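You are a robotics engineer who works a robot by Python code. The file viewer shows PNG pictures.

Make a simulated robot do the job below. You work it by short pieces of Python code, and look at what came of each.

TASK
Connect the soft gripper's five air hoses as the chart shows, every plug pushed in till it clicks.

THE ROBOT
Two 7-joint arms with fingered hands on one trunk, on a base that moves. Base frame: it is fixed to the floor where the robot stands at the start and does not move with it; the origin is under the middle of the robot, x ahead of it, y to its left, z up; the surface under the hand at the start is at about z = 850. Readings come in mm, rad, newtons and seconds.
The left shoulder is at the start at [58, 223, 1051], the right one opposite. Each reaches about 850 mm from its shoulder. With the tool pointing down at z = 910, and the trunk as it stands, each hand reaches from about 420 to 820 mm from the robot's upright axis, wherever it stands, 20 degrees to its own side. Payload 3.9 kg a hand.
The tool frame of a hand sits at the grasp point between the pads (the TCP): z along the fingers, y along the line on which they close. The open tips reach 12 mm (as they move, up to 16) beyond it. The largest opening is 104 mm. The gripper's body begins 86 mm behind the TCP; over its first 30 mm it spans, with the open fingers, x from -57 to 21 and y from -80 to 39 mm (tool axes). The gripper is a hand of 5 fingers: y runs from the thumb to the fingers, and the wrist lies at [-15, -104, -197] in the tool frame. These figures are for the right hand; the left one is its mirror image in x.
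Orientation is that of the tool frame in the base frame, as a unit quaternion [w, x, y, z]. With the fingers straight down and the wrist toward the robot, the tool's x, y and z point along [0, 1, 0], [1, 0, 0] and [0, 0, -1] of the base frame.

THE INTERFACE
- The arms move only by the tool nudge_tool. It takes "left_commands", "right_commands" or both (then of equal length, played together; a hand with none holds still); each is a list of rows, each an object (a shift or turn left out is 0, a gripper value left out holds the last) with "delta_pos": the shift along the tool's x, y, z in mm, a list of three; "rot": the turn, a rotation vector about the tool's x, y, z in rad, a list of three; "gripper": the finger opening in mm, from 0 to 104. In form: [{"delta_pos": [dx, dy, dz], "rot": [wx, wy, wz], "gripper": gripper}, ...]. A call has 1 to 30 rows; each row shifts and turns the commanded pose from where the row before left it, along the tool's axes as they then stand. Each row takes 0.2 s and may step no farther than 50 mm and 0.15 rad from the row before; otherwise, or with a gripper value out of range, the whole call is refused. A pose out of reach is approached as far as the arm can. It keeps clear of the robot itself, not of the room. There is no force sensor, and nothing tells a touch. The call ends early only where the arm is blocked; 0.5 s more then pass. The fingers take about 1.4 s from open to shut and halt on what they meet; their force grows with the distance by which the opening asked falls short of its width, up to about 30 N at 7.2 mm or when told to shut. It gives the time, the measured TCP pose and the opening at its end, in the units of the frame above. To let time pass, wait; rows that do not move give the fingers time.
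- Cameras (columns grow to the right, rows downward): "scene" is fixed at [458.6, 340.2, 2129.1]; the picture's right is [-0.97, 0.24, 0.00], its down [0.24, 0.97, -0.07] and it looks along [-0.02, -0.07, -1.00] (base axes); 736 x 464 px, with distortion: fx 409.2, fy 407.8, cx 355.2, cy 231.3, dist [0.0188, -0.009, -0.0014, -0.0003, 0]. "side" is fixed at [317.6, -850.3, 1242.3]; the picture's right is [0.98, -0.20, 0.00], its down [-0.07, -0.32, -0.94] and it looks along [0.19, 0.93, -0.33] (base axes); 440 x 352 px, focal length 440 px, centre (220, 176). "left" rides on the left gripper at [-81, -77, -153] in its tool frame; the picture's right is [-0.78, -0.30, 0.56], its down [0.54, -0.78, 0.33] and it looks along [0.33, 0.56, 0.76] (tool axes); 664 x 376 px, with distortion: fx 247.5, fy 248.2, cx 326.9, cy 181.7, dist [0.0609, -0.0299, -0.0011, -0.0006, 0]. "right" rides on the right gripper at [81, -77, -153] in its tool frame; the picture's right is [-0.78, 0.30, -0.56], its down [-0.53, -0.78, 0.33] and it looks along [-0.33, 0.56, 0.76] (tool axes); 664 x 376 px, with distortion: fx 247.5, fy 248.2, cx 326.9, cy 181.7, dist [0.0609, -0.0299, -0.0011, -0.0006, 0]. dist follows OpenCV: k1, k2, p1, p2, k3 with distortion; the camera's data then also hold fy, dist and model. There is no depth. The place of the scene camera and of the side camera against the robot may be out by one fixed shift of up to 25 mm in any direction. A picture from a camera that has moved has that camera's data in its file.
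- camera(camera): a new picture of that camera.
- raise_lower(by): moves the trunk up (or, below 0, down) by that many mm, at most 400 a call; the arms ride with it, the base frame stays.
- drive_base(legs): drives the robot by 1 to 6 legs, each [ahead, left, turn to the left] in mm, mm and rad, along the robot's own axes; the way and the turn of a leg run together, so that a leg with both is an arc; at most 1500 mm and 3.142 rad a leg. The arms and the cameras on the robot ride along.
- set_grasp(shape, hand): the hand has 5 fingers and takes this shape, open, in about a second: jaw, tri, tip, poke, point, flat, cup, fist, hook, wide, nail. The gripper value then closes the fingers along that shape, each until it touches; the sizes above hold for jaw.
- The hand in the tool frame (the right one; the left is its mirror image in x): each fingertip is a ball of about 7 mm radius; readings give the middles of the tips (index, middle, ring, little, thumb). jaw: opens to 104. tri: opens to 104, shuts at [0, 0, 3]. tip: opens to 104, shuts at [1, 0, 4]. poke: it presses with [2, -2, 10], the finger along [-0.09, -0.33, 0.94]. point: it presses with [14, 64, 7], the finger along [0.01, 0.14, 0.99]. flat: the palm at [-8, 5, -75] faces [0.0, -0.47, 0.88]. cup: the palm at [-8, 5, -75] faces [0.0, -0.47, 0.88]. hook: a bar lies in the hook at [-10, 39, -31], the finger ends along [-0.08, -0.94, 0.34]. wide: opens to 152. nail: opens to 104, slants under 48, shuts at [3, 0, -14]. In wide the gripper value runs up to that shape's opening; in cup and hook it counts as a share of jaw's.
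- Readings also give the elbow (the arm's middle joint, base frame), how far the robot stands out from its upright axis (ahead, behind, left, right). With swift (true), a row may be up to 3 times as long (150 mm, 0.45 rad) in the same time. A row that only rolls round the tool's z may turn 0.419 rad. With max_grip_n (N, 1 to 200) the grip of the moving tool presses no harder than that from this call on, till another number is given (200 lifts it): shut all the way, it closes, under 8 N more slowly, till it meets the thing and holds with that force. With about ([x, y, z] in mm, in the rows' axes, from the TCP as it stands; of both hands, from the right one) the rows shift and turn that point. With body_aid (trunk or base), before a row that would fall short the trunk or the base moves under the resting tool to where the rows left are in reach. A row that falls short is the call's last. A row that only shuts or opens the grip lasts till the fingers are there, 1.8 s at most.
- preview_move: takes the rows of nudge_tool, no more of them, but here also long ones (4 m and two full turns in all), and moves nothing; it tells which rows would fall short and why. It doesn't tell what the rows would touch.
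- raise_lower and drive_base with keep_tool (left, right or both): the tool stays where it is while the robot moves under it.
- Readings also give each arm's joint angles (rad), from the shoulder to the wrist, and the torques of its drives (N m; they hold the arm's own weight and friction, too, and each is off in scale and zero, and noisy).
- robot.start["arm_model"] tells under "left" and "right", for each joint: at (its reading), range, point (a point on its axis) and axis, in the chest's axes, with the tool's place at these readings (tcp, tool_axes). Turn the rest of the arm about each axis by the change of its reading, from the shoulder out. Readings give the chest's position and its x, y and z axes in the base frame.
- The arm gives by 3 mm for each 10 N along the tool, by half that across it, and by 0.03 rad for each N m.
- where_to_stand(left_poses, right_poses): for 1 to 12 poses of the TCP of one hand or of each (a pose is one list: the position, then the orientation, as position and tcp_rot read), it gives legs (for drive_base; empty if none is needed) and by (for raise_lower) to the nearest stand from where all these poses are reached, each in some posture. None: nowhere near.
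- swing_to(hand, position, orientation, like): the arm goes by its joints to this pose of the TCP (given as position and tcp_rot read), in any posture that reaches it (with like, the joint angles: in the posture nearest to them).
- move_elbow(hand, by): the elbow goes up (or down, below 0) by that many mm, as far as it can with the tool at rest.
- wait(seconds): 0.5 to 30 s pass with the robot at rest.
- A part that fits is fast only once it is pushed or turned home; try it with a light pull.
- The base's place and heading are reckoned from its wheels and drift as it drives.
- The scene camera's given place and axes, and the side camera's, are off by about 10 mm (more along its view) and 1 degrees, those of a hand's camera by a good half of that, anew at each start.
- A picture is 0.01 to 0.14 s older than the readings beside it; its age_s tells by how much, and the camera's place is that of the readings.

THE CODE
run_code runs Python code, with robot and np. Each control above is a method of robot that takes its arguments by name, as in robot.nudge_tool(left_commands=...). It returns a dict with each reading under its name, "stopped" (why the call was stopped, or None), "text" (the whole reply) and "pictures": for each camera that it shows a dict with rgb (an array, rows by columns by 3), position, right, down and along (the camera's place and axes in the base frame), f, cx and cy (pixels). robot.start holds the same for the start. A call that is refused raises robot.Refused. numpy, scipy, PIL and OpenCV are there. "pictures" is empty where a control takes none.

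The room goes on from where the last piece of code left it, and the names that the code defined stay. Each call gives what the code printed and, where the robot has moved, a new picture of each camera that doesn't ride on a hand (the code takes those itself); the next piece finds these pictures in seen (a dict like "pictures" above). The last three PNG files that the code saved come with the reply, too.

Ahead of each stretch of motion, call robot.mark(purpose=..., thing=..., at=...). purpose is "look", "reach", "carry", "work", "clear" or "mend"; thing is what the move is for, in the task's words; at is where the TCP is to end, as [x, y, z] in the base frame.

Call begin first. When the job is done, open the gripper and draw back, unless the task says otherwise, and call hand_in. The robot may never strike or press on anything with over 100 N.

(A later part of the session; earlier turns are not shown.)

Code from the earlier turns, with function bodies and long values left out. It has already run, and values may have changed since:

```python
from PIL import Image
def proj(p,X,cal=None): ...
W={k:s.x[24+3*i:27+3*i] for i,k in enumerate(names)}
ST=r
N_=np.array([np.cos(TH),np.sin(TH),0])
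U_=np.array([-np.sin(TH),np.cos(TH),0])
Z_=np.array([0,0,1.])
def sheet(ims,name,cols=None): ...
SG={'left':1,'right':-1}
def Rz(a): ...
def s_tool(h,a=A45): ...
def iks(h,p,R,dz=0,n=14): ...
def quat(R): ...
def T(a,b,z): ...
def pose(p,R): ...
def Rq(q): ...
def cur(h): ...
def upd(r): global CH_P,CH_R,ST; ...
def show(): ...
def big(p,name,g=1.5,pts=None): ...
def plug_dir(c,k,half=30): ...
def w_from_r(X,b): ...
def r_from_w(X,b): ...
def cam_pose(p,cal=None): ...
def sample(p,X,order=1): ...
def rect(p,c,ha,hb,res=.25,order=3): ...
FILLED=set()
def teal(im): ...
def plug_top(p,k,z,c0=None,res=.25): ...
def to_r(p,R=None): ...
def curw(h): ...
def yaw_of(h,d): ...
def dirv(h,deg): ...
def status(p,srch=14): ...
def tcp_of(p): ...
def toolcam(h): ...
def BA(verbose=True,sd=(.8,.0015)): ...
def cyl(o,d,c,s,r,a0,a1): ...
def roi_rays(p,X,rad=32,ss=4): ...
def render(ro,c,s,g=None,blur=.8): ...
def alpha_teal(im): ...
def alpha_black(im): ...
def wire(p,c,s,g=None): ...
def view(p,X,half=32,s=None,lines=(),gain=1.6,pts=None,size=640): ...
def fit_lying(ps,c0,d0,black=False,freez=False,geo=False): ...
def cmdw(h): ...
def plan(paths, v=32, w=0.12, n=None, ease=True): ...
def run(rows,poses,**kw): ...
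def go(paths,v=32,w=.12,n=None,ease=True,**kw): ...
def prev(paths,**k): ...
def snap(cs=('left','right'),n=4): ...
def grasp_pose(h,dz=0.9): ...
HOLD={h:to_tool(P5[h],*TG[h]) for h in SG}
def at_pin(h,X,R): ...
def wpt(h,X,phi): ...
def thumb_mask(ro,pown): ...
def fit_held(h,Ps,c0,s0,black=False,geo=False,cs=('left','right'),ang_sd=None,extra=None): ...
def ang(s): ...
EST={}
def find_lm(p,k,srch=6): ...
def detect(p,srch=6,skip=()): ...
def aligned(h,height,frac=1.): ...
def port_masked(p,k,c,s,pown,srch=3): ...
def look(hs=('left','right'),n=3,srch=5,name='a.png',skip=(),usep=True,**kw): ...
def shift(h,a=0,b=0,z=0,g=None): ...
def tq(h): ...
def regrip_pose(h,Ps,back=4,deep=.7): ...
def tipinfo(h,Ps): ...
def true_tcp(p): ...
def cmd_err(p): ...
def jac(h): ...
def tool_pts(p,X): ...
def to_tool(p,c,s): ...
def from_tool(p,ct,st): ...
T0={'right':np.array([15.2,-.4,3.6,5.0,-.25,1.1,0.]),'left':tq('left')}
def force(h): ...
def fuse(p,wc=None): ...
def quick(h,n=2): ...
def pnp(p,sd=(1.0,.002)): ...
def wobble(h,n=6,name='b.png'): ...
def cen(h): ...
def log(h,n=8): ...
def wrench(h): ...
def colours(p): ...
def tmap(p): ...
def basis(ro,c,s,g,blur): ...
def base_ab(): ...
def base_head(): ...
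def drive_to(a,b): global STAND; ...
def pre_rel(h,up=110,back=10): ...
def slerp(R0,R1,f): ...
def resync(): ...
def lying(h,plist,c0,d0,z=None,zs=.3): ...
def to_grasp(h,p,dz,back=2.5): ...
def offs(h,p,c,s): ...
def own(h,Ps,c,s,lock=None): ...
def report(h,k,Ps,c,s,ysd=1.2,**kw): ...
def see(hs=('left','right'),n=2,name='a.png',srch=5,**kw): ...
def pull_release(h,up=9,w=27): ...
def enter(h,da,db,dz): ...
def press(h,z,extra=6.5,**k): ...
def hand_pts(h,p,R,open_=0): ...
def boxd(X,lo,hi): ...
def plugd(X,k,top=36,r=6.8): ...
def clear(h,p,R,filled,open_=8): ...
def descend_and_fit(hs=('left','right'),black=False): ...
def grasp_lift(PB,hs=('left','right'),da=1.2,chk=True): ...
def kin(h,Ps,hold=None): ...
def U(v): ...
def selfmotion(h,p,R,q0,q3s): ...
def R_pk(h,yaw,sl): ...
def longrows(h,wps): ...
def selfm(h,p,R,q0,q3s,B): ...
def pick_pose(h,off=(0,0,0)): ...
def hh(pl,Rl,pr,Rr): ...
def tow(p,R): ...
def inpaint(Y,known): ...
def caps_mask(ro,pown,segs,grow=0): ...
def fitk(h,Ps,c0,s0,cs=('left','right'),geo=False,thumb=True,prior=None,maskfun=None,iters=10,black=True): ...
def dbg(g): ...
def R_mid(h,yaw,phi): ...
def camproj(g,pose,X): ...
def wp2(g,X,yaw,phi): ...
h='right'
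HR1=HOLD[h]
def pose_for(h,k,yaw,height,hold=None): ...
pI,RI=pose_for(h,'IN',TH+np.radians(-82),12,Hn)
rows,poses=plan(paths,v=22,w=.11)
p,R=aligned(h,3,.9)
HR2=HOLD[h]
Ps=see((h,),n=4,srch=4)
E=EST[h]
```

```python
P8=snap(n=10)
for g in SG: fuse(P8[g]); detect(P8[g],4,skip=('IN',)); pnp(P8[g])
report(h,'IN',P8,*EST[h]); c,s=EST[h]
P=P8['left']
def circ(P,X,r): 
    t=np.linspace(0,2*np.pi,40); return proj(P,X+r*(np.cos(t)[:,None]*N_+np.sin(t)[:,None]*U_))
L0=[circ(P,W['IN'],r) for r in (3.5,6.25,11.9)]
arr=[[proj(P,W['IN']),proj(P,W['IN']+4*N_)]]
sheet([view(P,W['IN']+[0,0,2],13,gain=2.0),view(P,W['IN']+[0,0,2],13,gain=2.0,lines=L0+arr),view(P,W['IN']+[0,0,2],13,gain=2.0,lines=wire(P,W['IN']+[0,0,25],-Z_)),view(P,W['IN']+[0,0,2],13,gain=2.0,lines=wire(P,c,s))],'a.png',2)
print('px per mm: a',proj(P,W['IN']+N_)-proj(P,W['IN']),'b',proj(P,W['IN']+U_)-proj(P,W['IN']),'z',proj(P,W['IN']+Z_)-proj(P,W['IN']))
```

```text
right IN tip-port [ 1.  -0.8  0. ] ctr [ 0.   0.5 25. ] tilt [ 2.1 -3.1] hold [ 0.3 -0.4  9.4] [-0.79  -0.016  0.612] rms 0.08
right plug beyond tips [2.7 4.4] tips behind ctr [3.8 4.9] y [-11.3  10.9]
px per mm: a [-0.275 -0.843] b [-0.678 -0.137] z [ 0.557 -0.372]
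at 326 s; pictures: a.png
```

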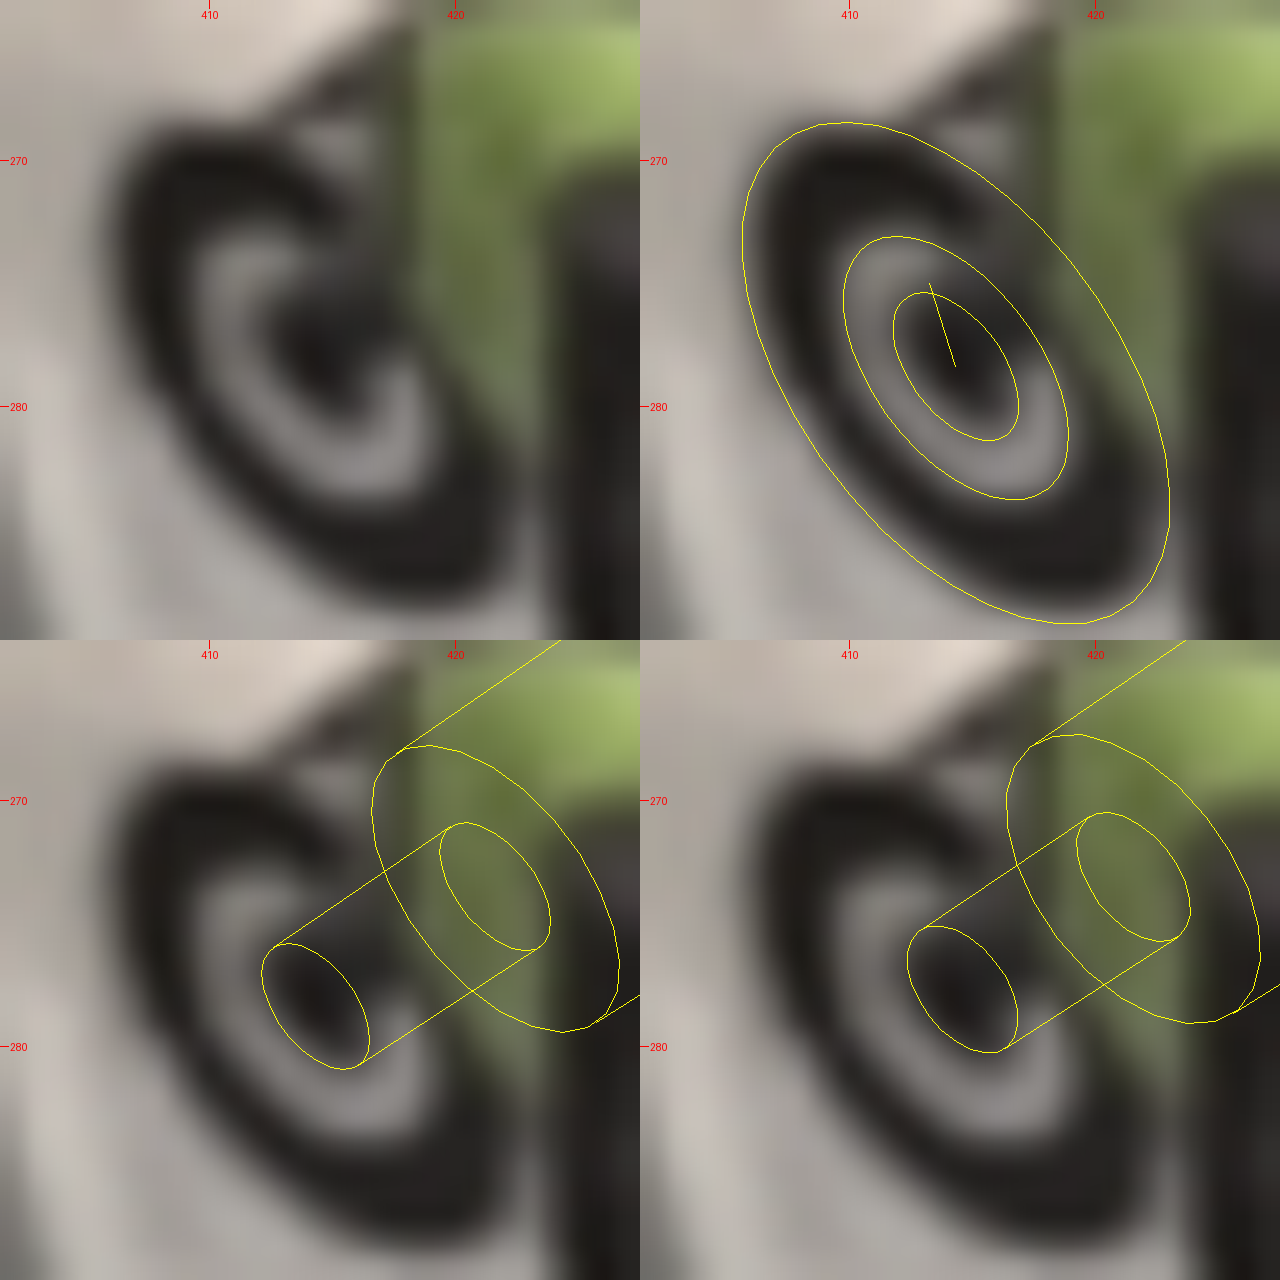

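```python
go({h:[shift(h,-0.2,0,4.0),shift(h,-1.1,0,5.0)]},n=2); print('F',force(h))
P8=snap(n=8)
for g in SG: fuse(P8[g]); detect(P8[g],4,skip=('IN',)); pnp(P8[g])
report(h,'IN',P8,*from_tool(P8[h],*HR2)); c,s=EST[h]; kin(h,P8,HR2); EST[h]=(c,s); T0[h]=tq(h)
P=P8['left']; zt=(c+25*s-W['IN'])[2]
sheet([view(P,W['IN']+[0,0,2],13,gain=2.0,lines=wire(P,W['IN']+[0,0,25+zt],-Z_)),view(P,W['IN']+[0,0,2],13,gain=2.0,lines=wire(P,c,s))],'a.png',2)
```

```text
right rows 2 err [ 0.3 -0.1  1.1] [-3.  2.  4.] w 5.7 q [ 0.95 -0.02 -1.26  1.06 -0.25 -1.61  2.75]
F [-2.8  1.2  1. ]
right IN tip-port [ 0.6 -0.9  2.6] ctr [-0.4 -0.1 27.5] tilt [ 2.3 -1.8] hold [-0.1 -0.1 10.4] [-0.783 -0.037  0.621] rms 0.078
right plug beyond tips [3.3 6.2] tips behind ctr [5.  4.8] y [-11.  12.]
right IN kin tip-port [-1.  -0.6  1.8] ctr [-1.1 -0.2 26.8] tilt [ 0.1 -0.7]
at 328 s; pictures: scene, side, a.png
```

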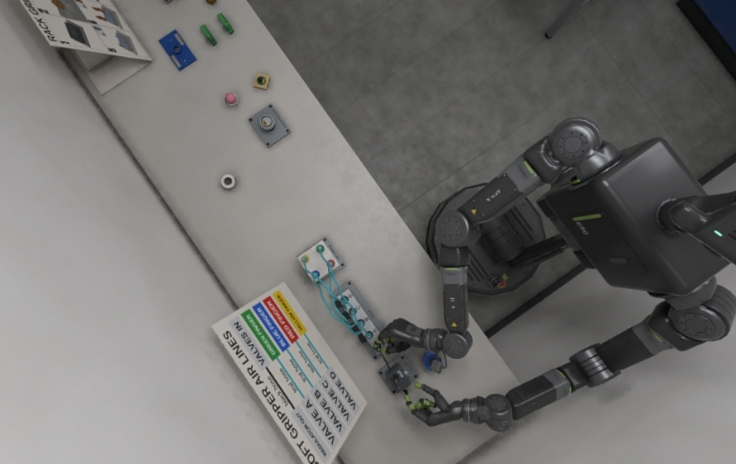

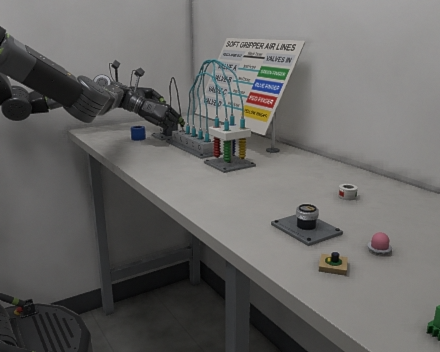

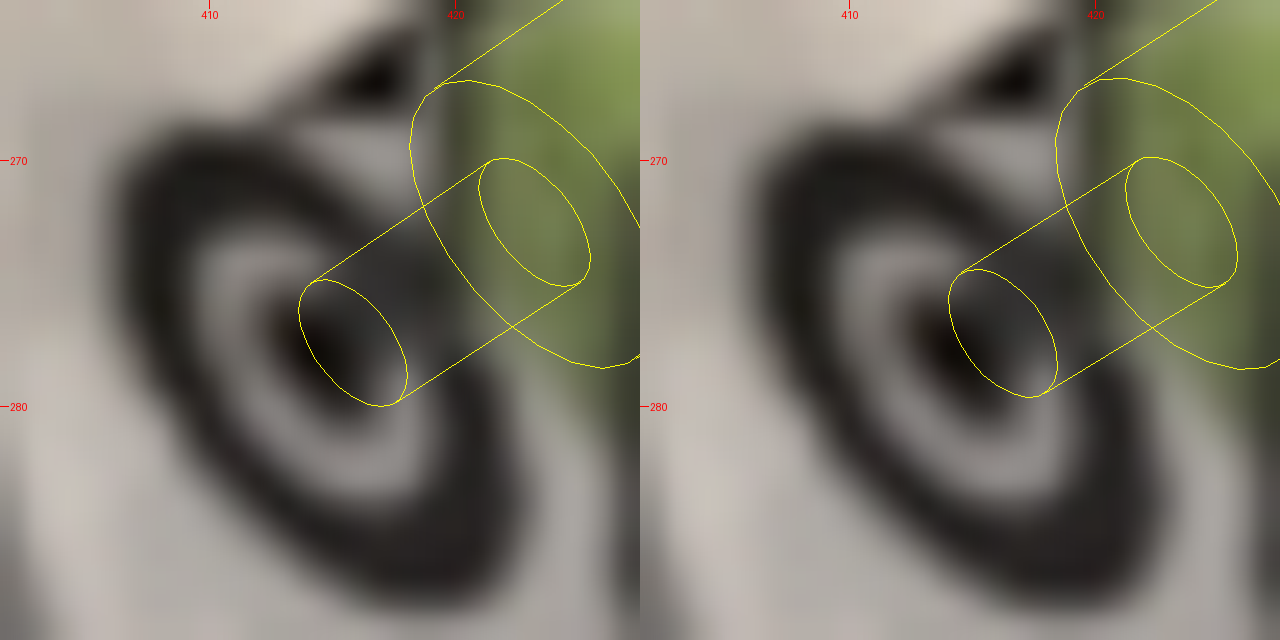

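```python
HR3=HOLD[h]
go({h:[shift(h,-1.1,0.7,-0.5),shift(h,-1.2,0.8,-6.8)]},n=4); print('F',force(h))
P8=snap(n=6)
for g in SG: fuse(P8[g]); detect(P8[g],4,skip=('IN',)); pnp(P8[g])
ims=report(h,'IN',P8,*from_tool(P8[h],*HR3)); c,s=EST[h]; kin(h,P8,HR3); EST[h]=(c,s)
P=P8['left']; zt=(c+25*s-W['IN'])[2]
sheet(ims+[view(P,W['IN']+[0,0,2],13,gain=2.0,lines=wire(P,W['IN']+[0,0,25+zt],-Z_)),view(P,W['IN']+[0,0,2],13,gain=2.0)],'a.png',2)
```

```text
right rows 4 err [-1.1  0.8  1.1] [-1. -1.  5.] w 5.6 q [ 0.94 -0.02 -1.27  1.06 -0.26 -1.61  2.77]
F [-0.  -0.5  3. ]
right IN tip-port [-0.4  1.1 -3.3] ctr [-2.6  0.8 21.6] tilt [5.2 0.6] hold [ 1.  -0.  10.1] [-0.747 -0.07   0.661] rms 0.081
right plug beyond tips [3.5 5.6] tips behind ctr [4.5 4.5] y [-10.9  11.6]
right IN kin tip-port [-1.9  0.  -4.5] ctr [-3.   0.7 20.5] tilt [ 2.5 -1.7]
at 329 s; pictures: scene, side, a.png
```

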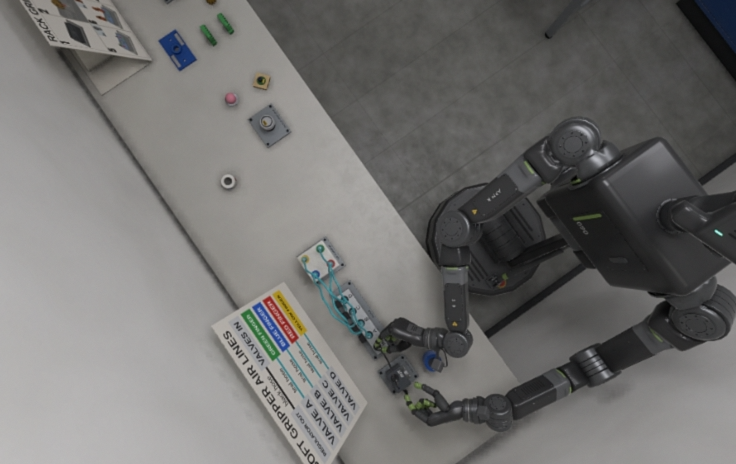

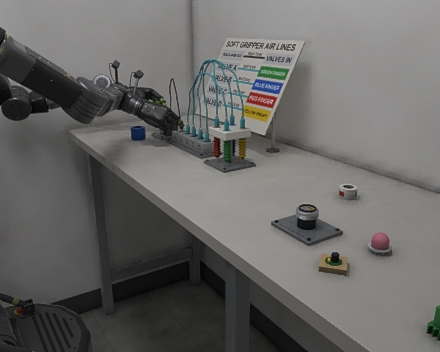

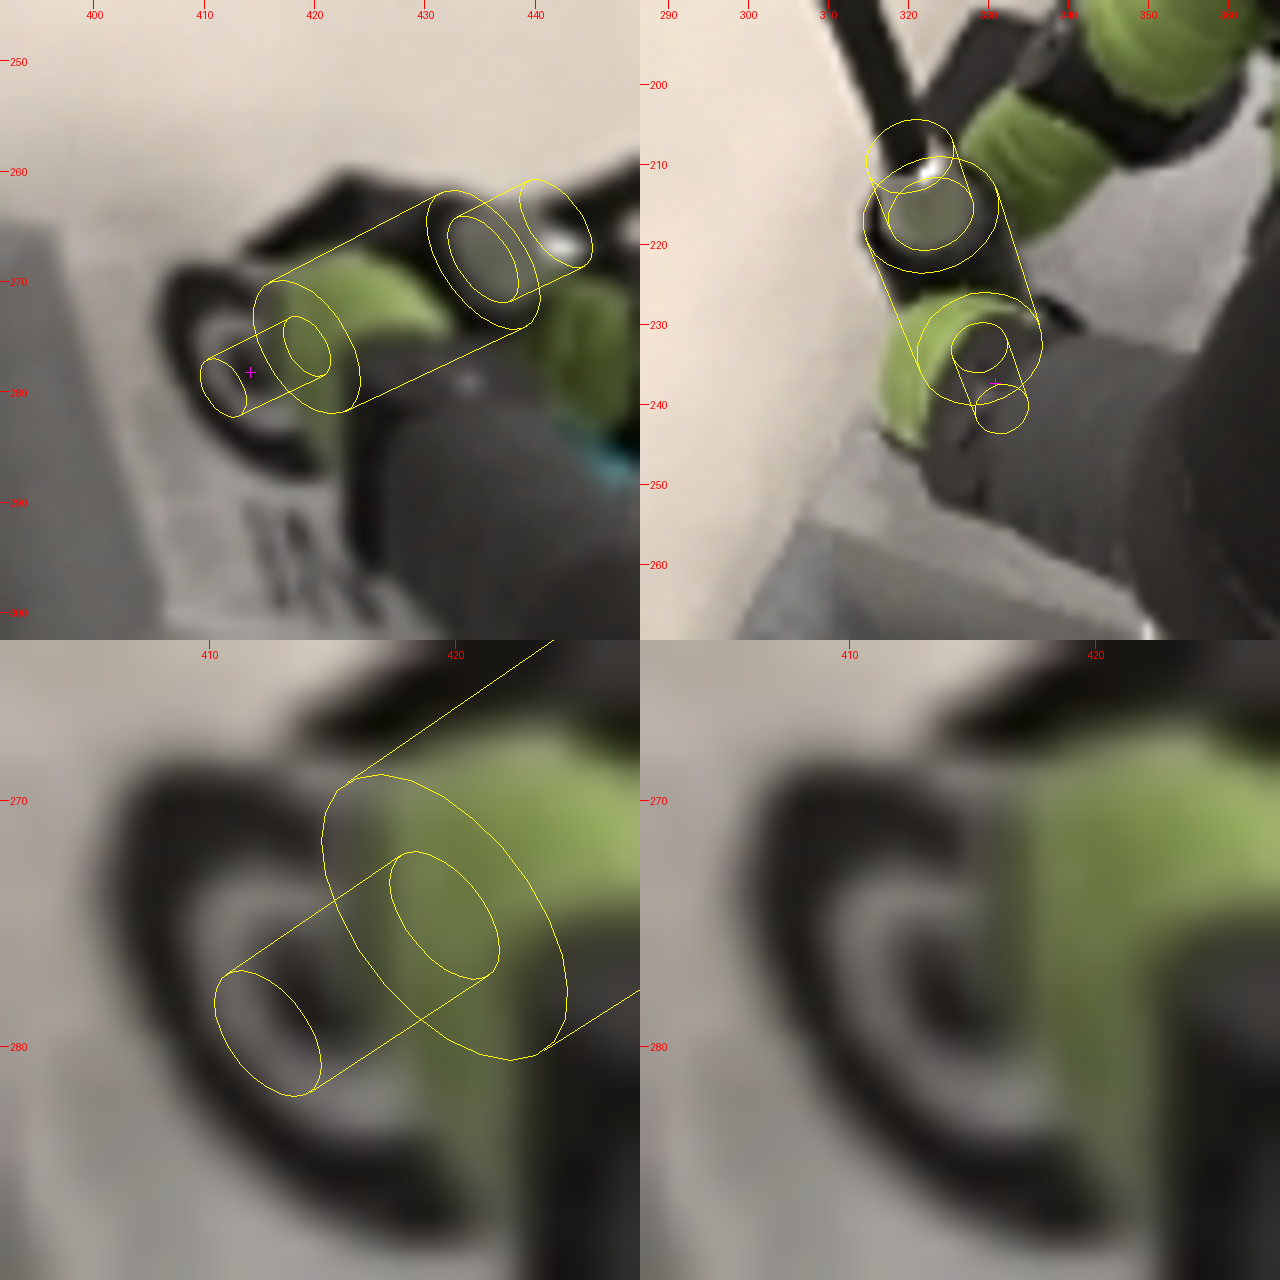

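```python
go({h:[shift(h,2.2,-0.5,-0.8),shift(h,2.4,-0.6,-4.8)]},n=3); print('F',force(h))
P8=snap(n=6)
for g in SG: fuse(P8[g]); detect(P8[g],4,skip=('IN',)); pnp(P8[g])
HR4=HOLD[h]; ims=report(h,'IN',P8,W['IN']+[0,0,19],-Z_); c,s=EST[h]; kin(h,P8,HR4); EST[h]=(c,s)
sheet(ims,'a.png',2)
```

```text
right rows 3 err [-2.4  2.7  2.3] [-3. -1.  5.] w 6.7 q [ 0.95 -0.03 -1.3   1.02 -0.23 -1.59  2.79]
F [-1.  -1.   4.9]
right IN tip-port [-0.1  0.2 -6.9] ctr [-0.2  0.2 18.1] tilt [0.1 0.1] hold [1.1 0.5 9.9] [-0.803 -0.075  0.591] rms 0.082
right plug beyond tips [3.7 6.5] tips behind ctr [4.  3.8] y [-10.4  10.7]
right IN kin tip-port [ 2.1  1.  -7. ] ctr [-0.1  0.7 17.9] tilt [5.2 0.6]
at 330 s; pictures: scene, side, a.png
```

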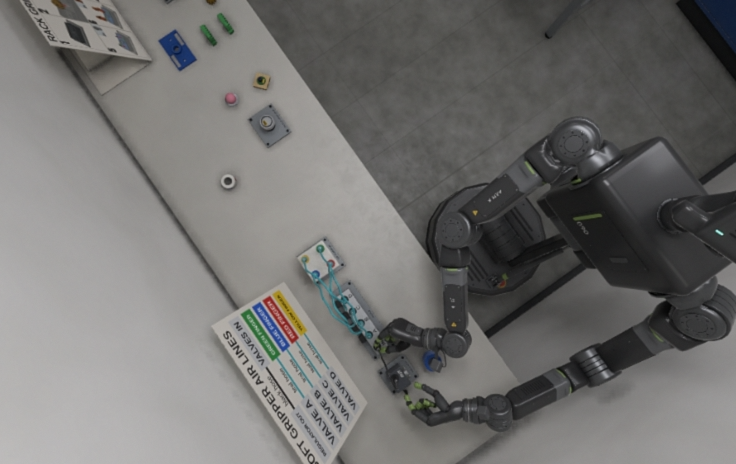

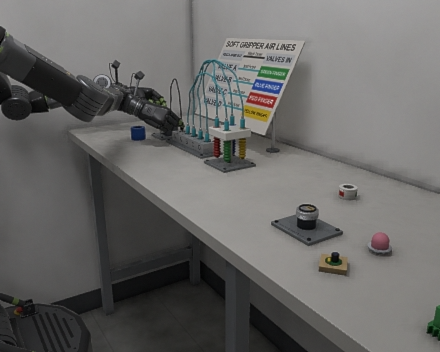

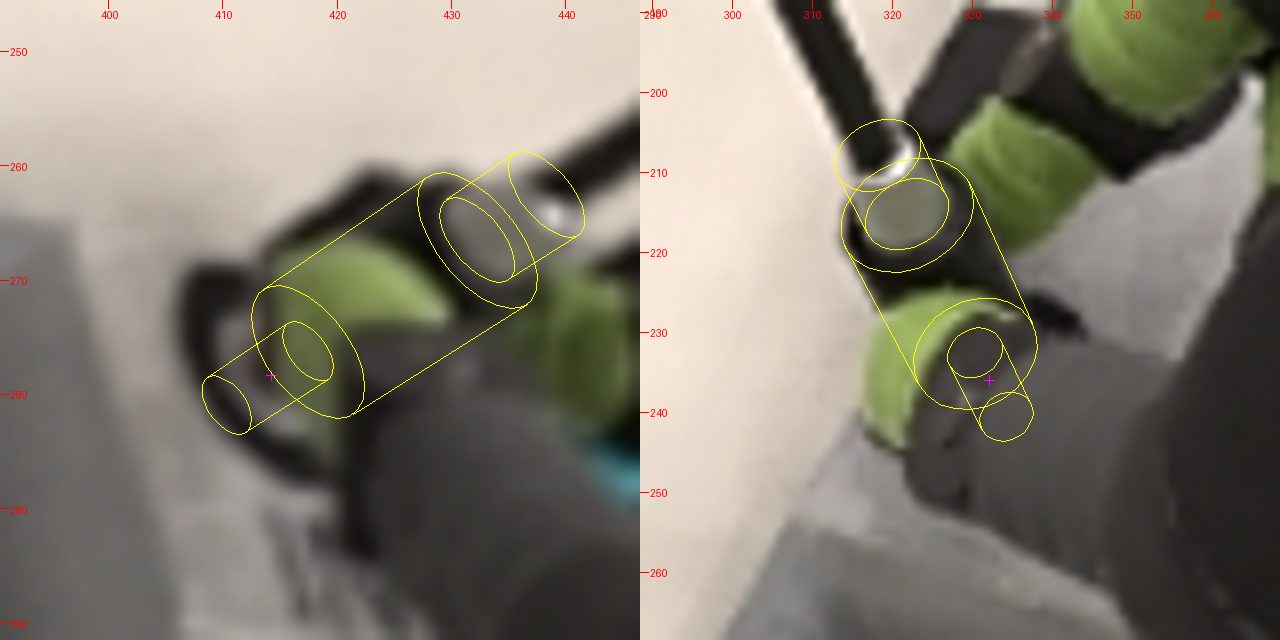

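```python
robot.mark(purpose='work',thing='black plug in valves IN: deeper pinch for the press',at=list(W['IN']+[0,0,22]))
p,R=regrip_pose(h,P8,back=4.2,deep=-.6); p=p+[0,0,2.0]; print(clear(h,p,R,FILLED,5))
go({h:[shift(h,0,0,1.5,20)]},n=1)
go({h:[(p,R,20)]},n=2); T0[h]=tq(h)
P8=snap(n=5)
for g in SG: fuse(P8[g]); detect(P8[g],4,skip=('IN',)); pnp(P8[g])
ims=report(h,'IN',P8,*EST[h],ysd=100); sheet(ims,'a.png',2)
```

```text
right regrip shift [ 5.  -0.   0.9]
{'vblock': (12, 'th1'), 'A': (4, 'idx2'), 'Ahose': (7, 'idx2')}
right rows 1 err [-1.6  3.1 -1.4] [-3.  4.  6.] w 8.4 q [ 0.95 -0.03 -1.3   1.02 -0.23 -1.59  2.79]
right rows 2 err [-0.9  0.5 -0.3] [-3. -1.  5.] w 21.3 q [ 1.   -0.03 -1.36  1.   -0.16 -1.59  2.83]
right IN tip-port [-0.8  1.1 -6. ] ctr [-0.7  0.3 18.9] tilt [-0.2  1.9] hold [-2.7  0.   5.3] [-0.801 -0.106  0.589] rms 0.072
right plug beyond tips [-1.4  0.8] tips behind ctr [4.9 1.7] y [-18.   16.6]
at 332 s; pictures: scene, side, a.png
```

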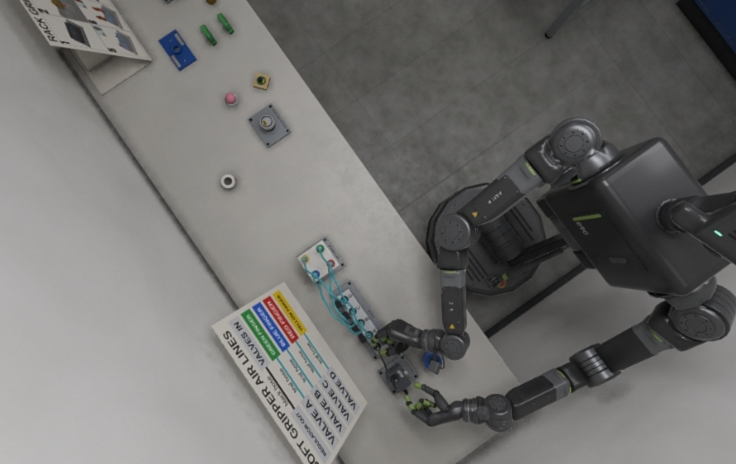

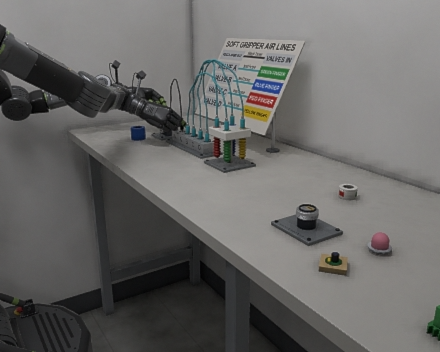

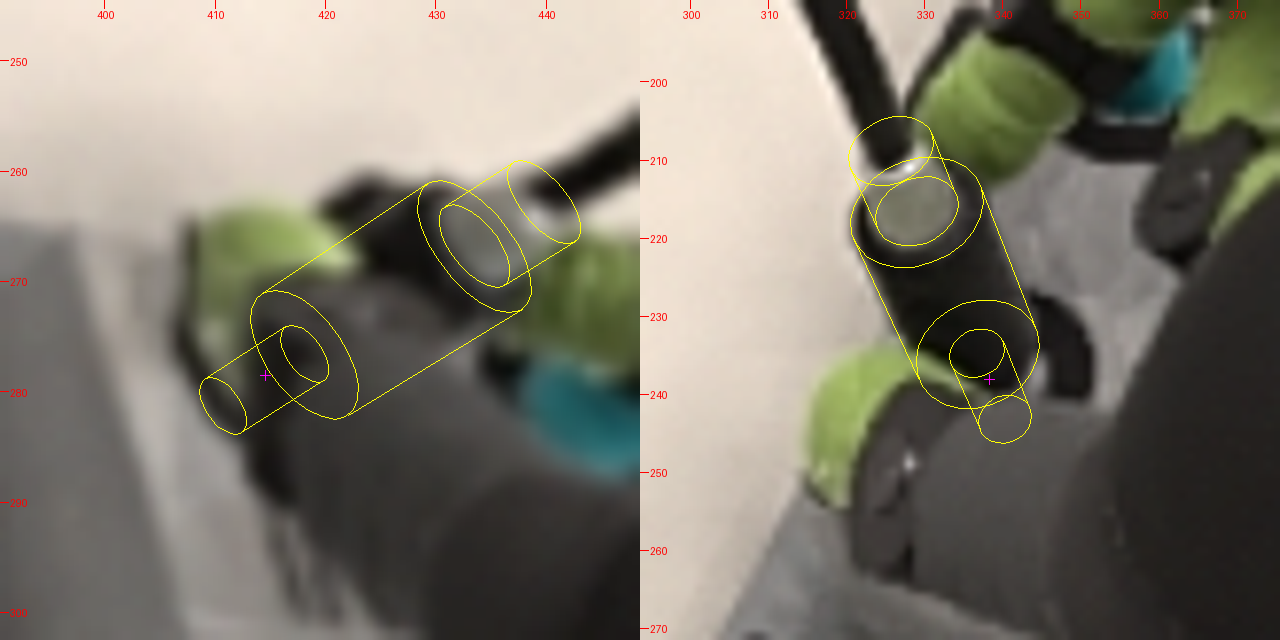

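```python
go({h:[shift(h,0,0.4,0.4,0)]},n=1,max_grip_n=19); print('F',force(h))
robot.mark(purpose='work',thing='press the black plug home in valves IN',at=list(W['IN']+[0,0,17]))
go({h:[shift(h,0,0.8,-(18.9-13.2+9))]},n=5); print('F',force(h))
def look_in(z0):
    P=snap(n=5)
    for g in SG: fuse(P[g]); detect(P[g],4,skip=('IN',)); pnp(P[g])
    ims=report(h,'IN',P,W['IN']+[0,0,z0],-Z_); cS=W['IN']+[0,0,13]
    sheet(ims+[view(P[g],cS,26,gain=2,lines=wire(P[g],cS,-Z_)) for g in SG],'a.png',2); return P
P8=look_in(15)
```

```text
right rows 1 err [-0.5  0.3 -0.9] [-3. -1.  5.] w 10.8 q [ 1.   -0.03 -1.36  1.   -0.16 -1.58  2.82]
F [ 1.8 -0.4 -1.8]
right rows 5 err [1.2 0.2 6.6] [-1. -7.  4.] w 10.9 q [ 0.98 -0.04 -1.36  0.96 -0.18 -1.56  2.84]
F [ 0.4 -3.2 11.3]
right IN tip-port [  5.5  -4.4 -10.4] ctr [ 1.9 -2.  14.2] tilt [ 8.1 -5.6] hold [0.5 2.9 4.2] [-0.729  0.046  0.683] rms 0.096
right plug beyond tips [0.5 0.7] tips behind ctr [0.6 2.9] y [-8.5 14.3]
at 334 s; pictures: scene, side, a.png
```

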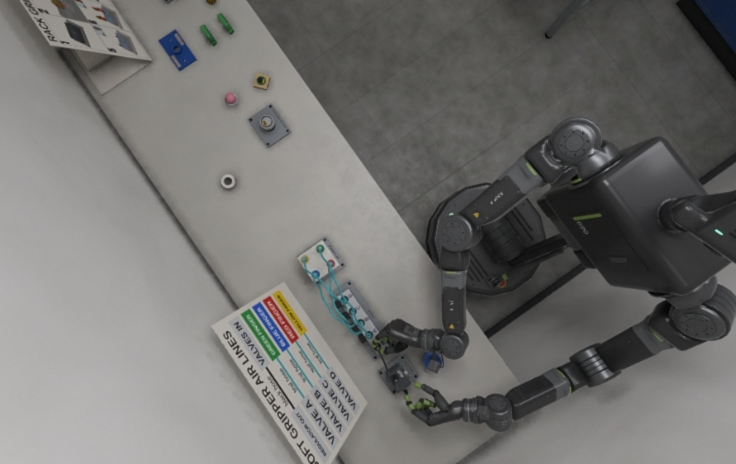

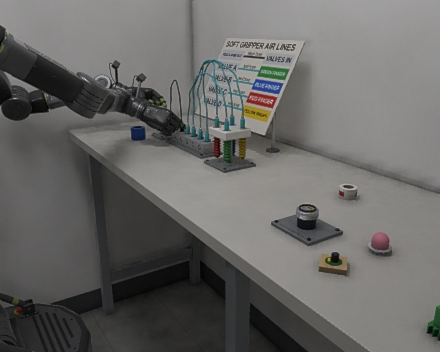

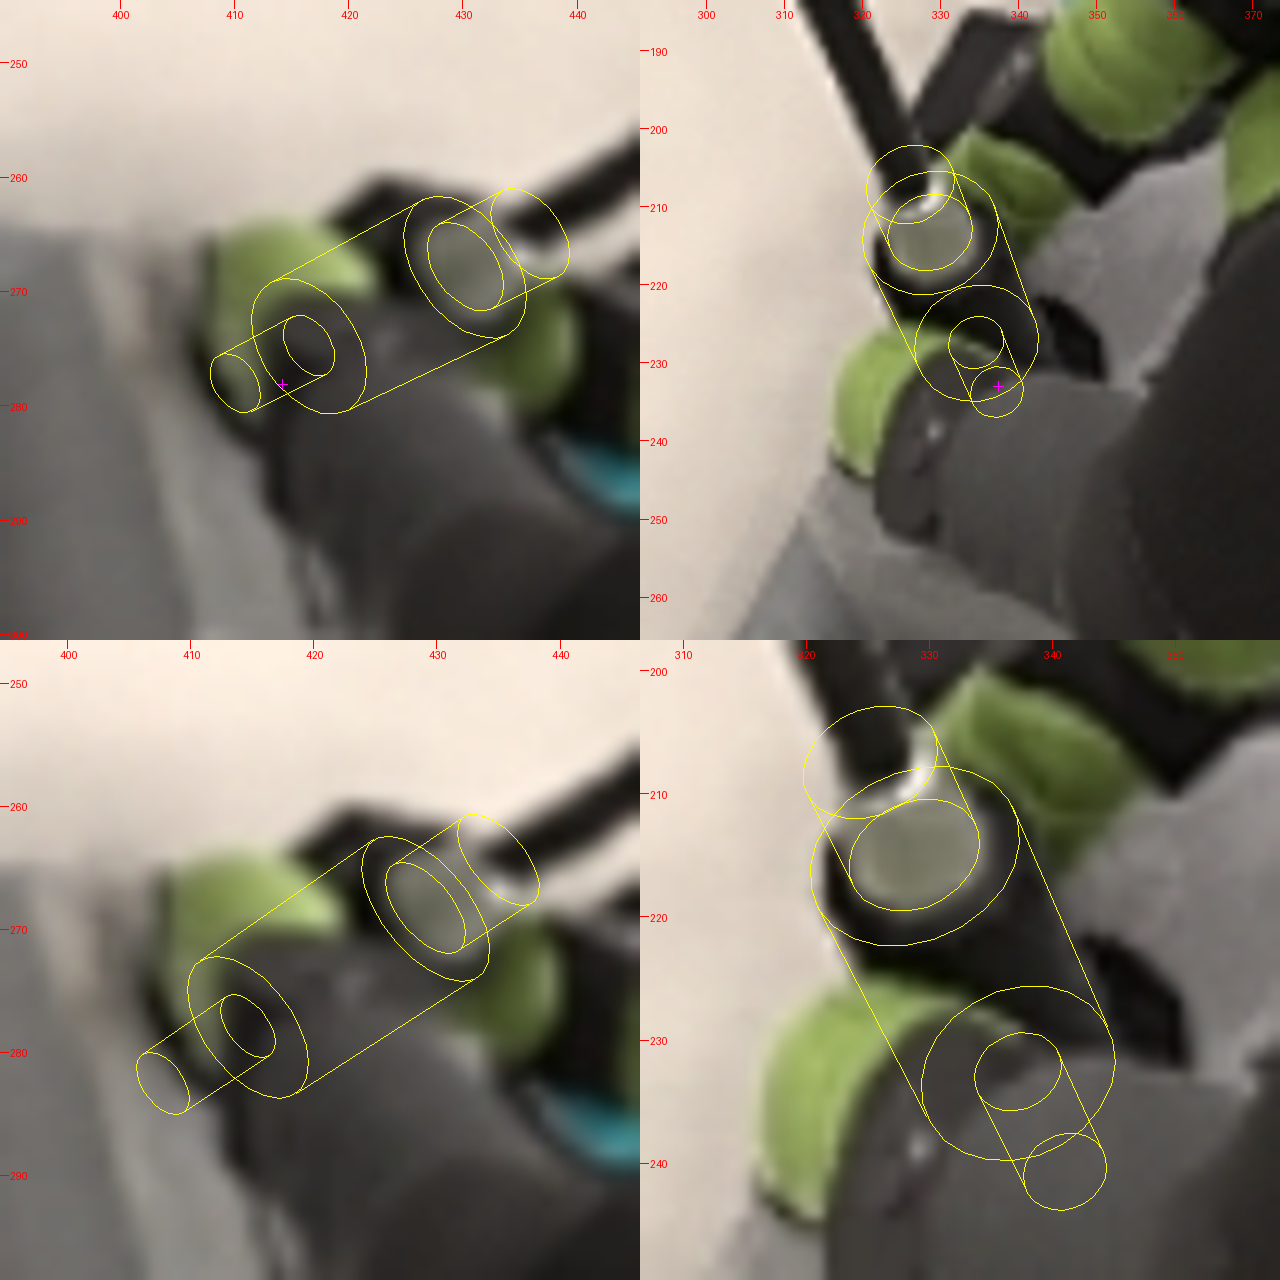

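```python
Pa=P8
go({h:[shift(h,0,0,-2.0)]},n=2); print('F',force(h))
def pic_in():
    P=snap(n=5)
    for g in SG: fuse(P[g]); detect(P[g],4,skip=('IN',)); pnp(P[g])
    return P
Pb=pic_in(); cS=W['IN']+[0,0,13]
sheet([view(P['left'],cS+[0,0,8],18,gain=2,lines=wire(P['left'],cS,-Z_)) for P in (Pa,Pb)]+[view(P['right'],cS+[0,0,5],22,gain=2,lines=wire(P['right'],cS,-Z_)) for P in (Pa,Pb)],'a.png',2)
```

```text
right rows 2 err [1.2 0.4 8.2] [ -4. -12.   5.] w 10.9 q [ 0.98 -0.05 -1.36  0.95 -0.18 -1.56  2.85]
F [ 1.8 -3.9 13.9]
at 335 s; pictures: scene, side, a.png
```

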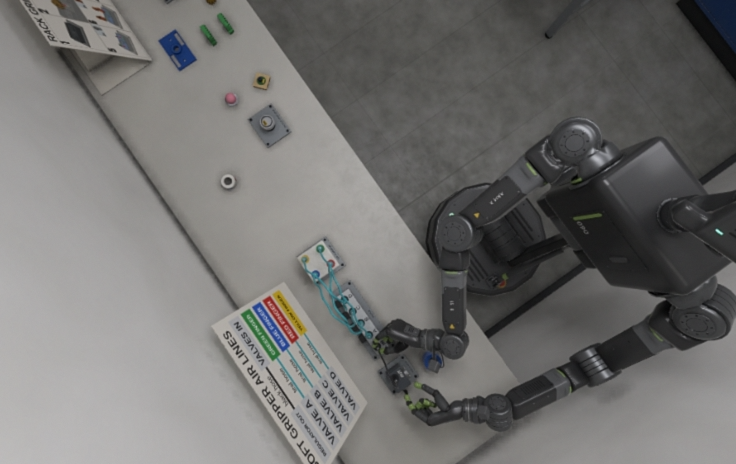

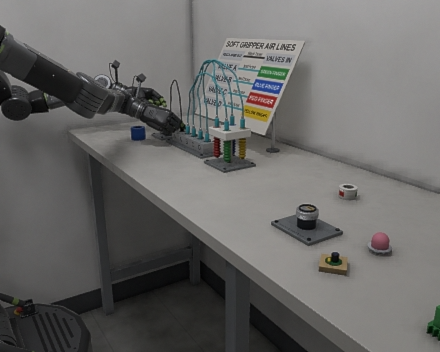

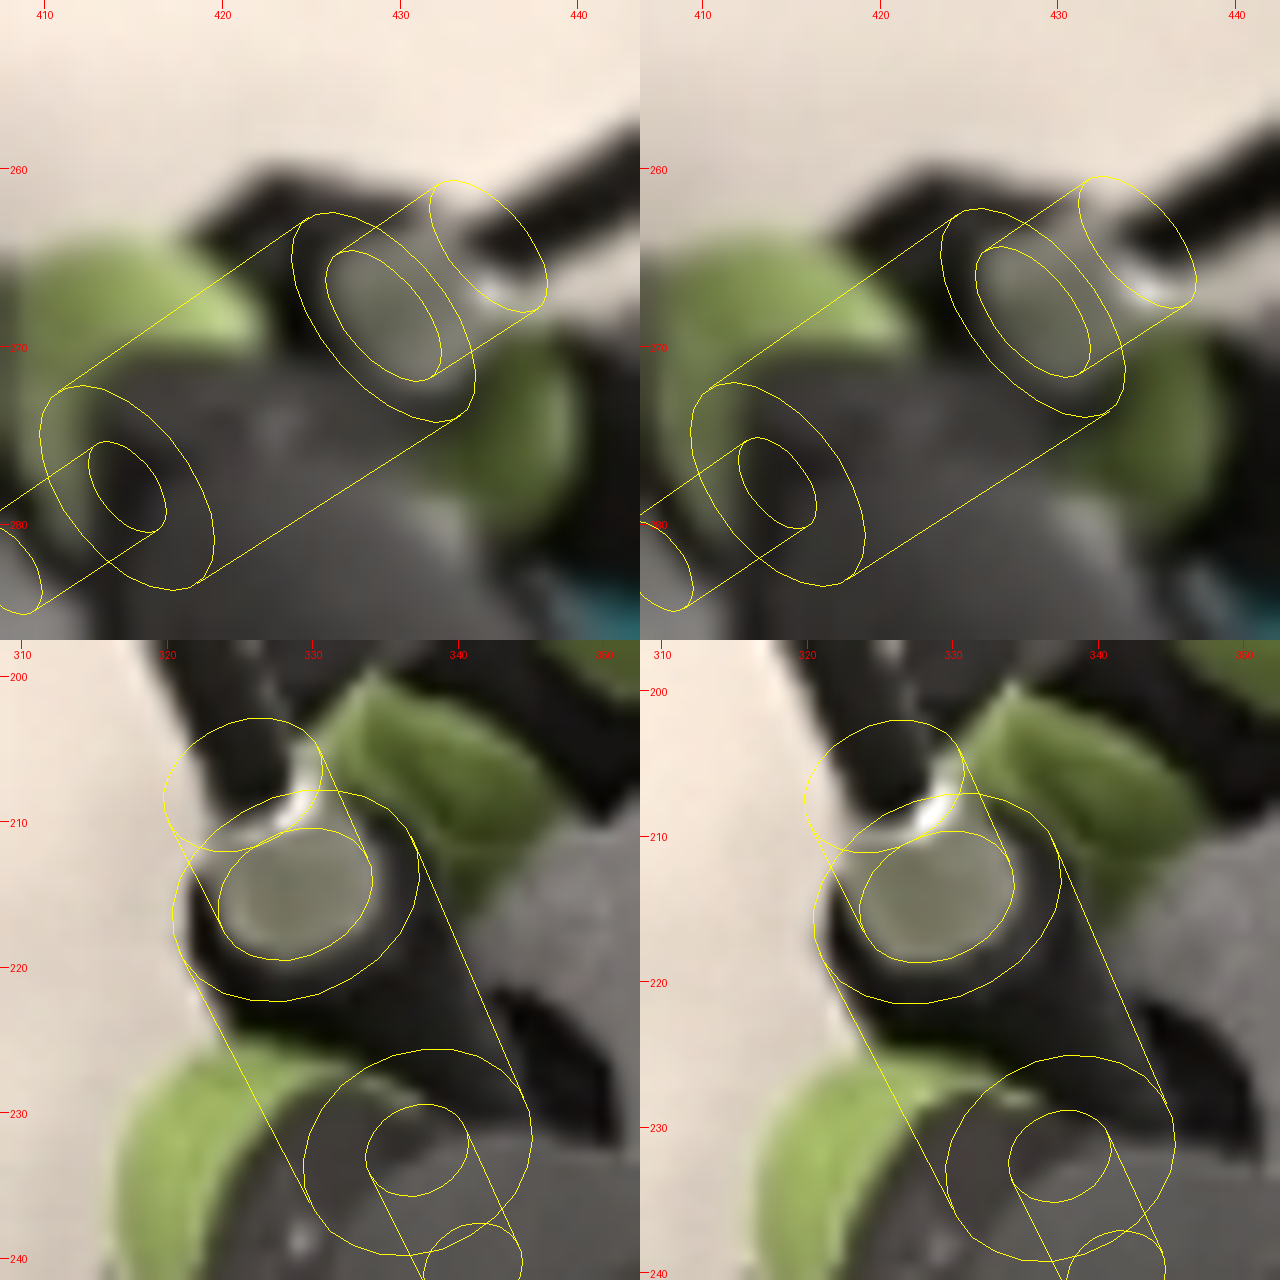

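```python
robot.mark(purpose='work',thing='light pull on the black plug in valves IN',at=list(W['IN']+[0,0,20]))
go({h:[shift(h,0,-0.6,14)]},n=3); print('F',force(h))
Pc=pic_in()
sheet([view(P['left'],cS+[0,0,8],18,gain=2,lines=wire(P['left'],cS,-Z_)) for P in (Pb,Pc)]+[view(P['right'],cS+[0,0,5],22,gain=2,lines=wire(P['right'],cS,-Z_)) for P in (Pb,Pc)],'a.png',2)
```

```text
right rows 3 err [-0.1  2.3 -2.9] [0. 5. 4.] w 8.8 q [ 0.98 -0.03 -1.35  0.99 -0.17 -1.58  2.83]
F [ 5.  -0.6 -5.7]
at 336 s; pictures: scene, side, a.png
```

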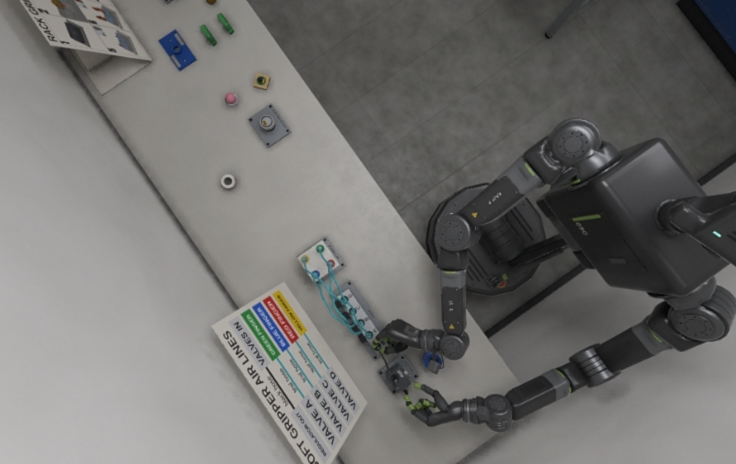

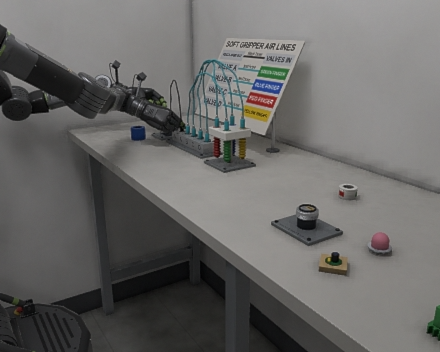

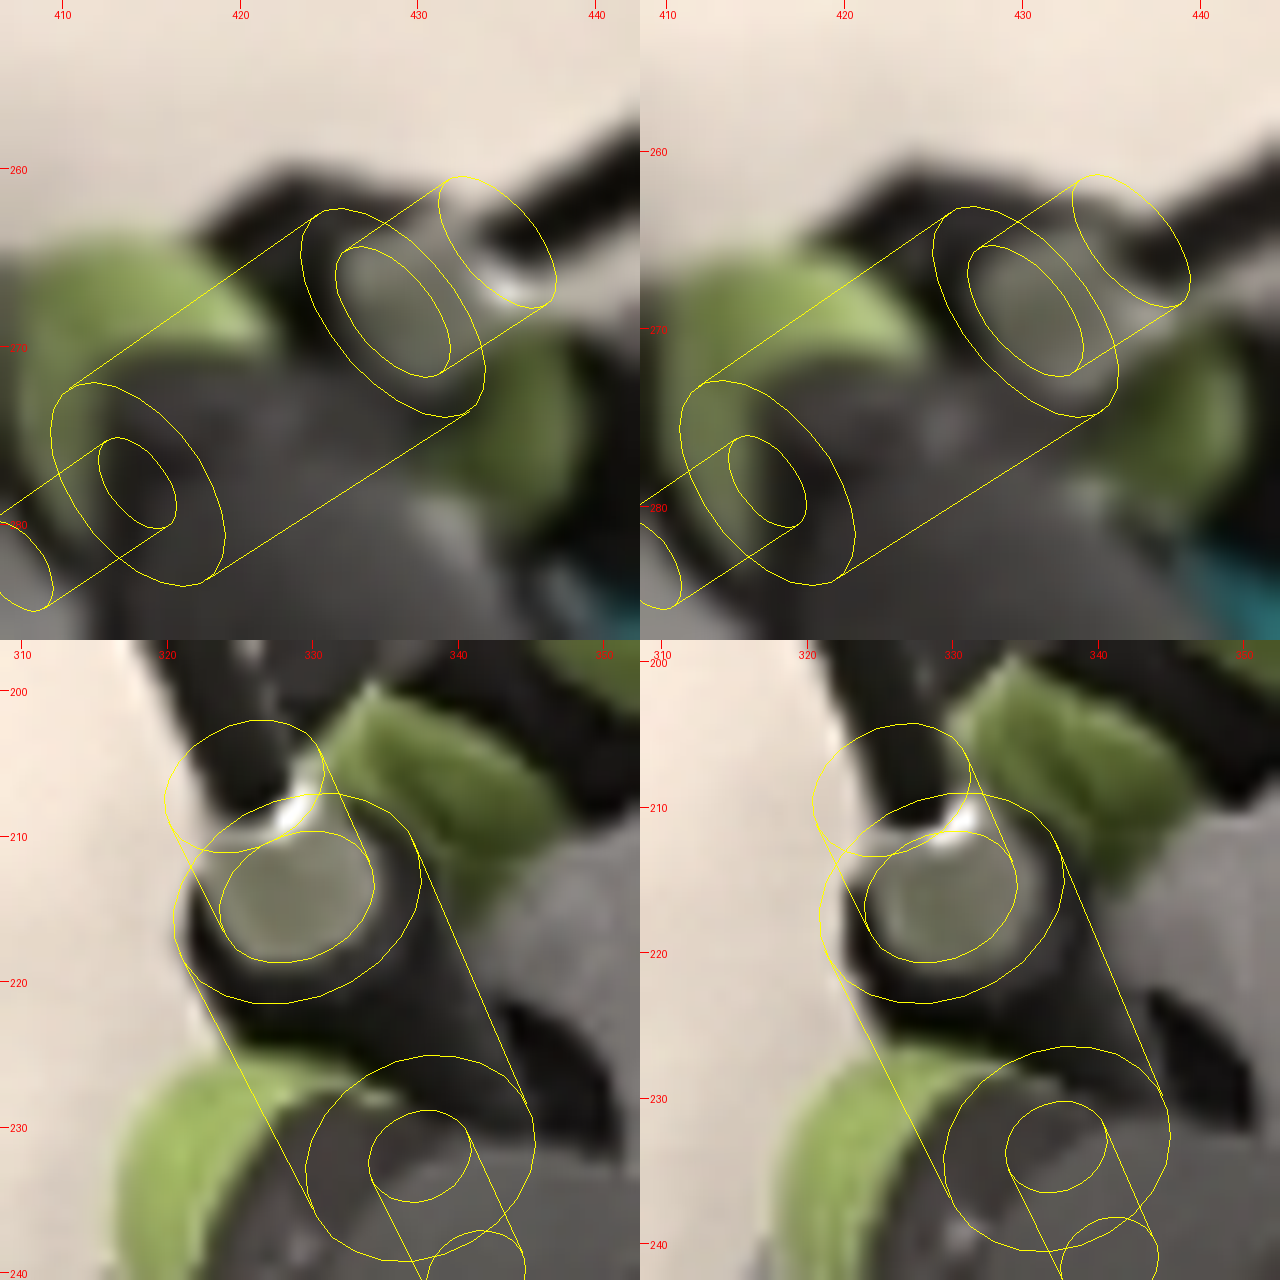

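```python
FILLED.add('IN'); robot.mark(purpose='clear',thing='black plug in valves IN; hands away from the hoses',at=list(W['IN']+T(-240,-90,75)))
go({h:[shift(h,0.5,0,-2.5,20)]},n=1)
p0,R0=cmdw(h); Rn=Rz(np.radians(14))@R0
paths={h:[(p0+T(-30,0,15),R0,22),(p0+T(-72,-18,62),Rn,48)]}
print([clear(h,q[0],q[1],FILLED,5) for q in paths[h]],[hh(*cmdw('left'),q[0],q[1]) for q in paths[h]])
go(paths,v=24)
b0=base_ab(); drive_to(b0[0]-170,b0[1]-90); show(); print(ST['stands out'])
Ps=snap(n=6)
for g in SG: fuse(Ps[g],0); status(Ps[g],10)
sheet([Image.fromarray(np.clip(Ps[g]['rgb']*1.35,0,255).astype(np.uint8)).resize((1328,752),Image.BICUBIC) for g in SG],'b.png',1)
```

```text
right rows 1 err [-2.   2.   0.1] [0. 2. 3.] w 12.7 q [ 0.98 -0.04 -1.35  0.99 -0.18 -1.58  2.83]
[{'A': (21, 'idx1'), 'IN': (18, 'idx1'), 'INhose': (22, 'idx1')}, {}] [(85, 'th1', 'th3'), (135, 'th2', 'th2')]
right rows 6 err [-0.9  1.4  1.1] [-1.  6.  2.] w 47.9 q [ 0.95  0.3  -1.34  1.68 -0.15 -1.72  2.64]
left after drive err [-0.2 -1.  -0.6]
right after drive err [-2.4  0.7  1.6]
t 341.3 base [-154.   354.4] -0.0012 chest [-180.  358. 1242.] travel [-355.0, 36.0]
left [480.5 459.  957. ] w 27.6 q [ 0.53  0.34 -0.36  1.37  1.   -0.6   0.71] elb [ 33. 684. 980.] tips [-0.5, 21.0, 4.9] [-0.7, -21.8, 2.4]
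right [416.5 297.9 972.5] w 48.0 q [ 0.95  0.3  -1.34  1.68 -0.16 -1.72  2.65] elb [ 112.   58. 1061.] tips [-0.2, 31.2, 3.7] [-0.2, -31.7, 3.0]
[670.0, 330.0, 396.0, 364.0]
left g1:0.89,0.30,[-3.4  0.7]; g2:0.86,0.37,[-2.5 -0.8]; g3:0.86,0.24,[-3.5 -0.4]; v1:0.91,0.28,[-2.3 -0.8]; v4:0.96,0.38,[-3.  -1.8]
right g1:0.94,0.45,[-1.  -1.3]; g2:0.88,0.46,[-0.6 -1.8]; g3:0.90,0.31,[-2.3 -0.8]; v1:0.92,0.47,[-1.6 -1.3]; v3:0.89,0.52,[-1.3 -1.3]; v4:0.73,0.45,[0.2 1.4]; r1:0.90,0.60,[-1.2 -1.1]; r2:0.82,0.48,[-1.2 -1.5]; m1:0.83,0.46,[-1.  -0.5]; m3:0.81,0.38,[-0.3 -1.7]; m4:0.81,0.46,[-1.2 -0.5]
at 341 s; pictures: scene, side, b.png
```

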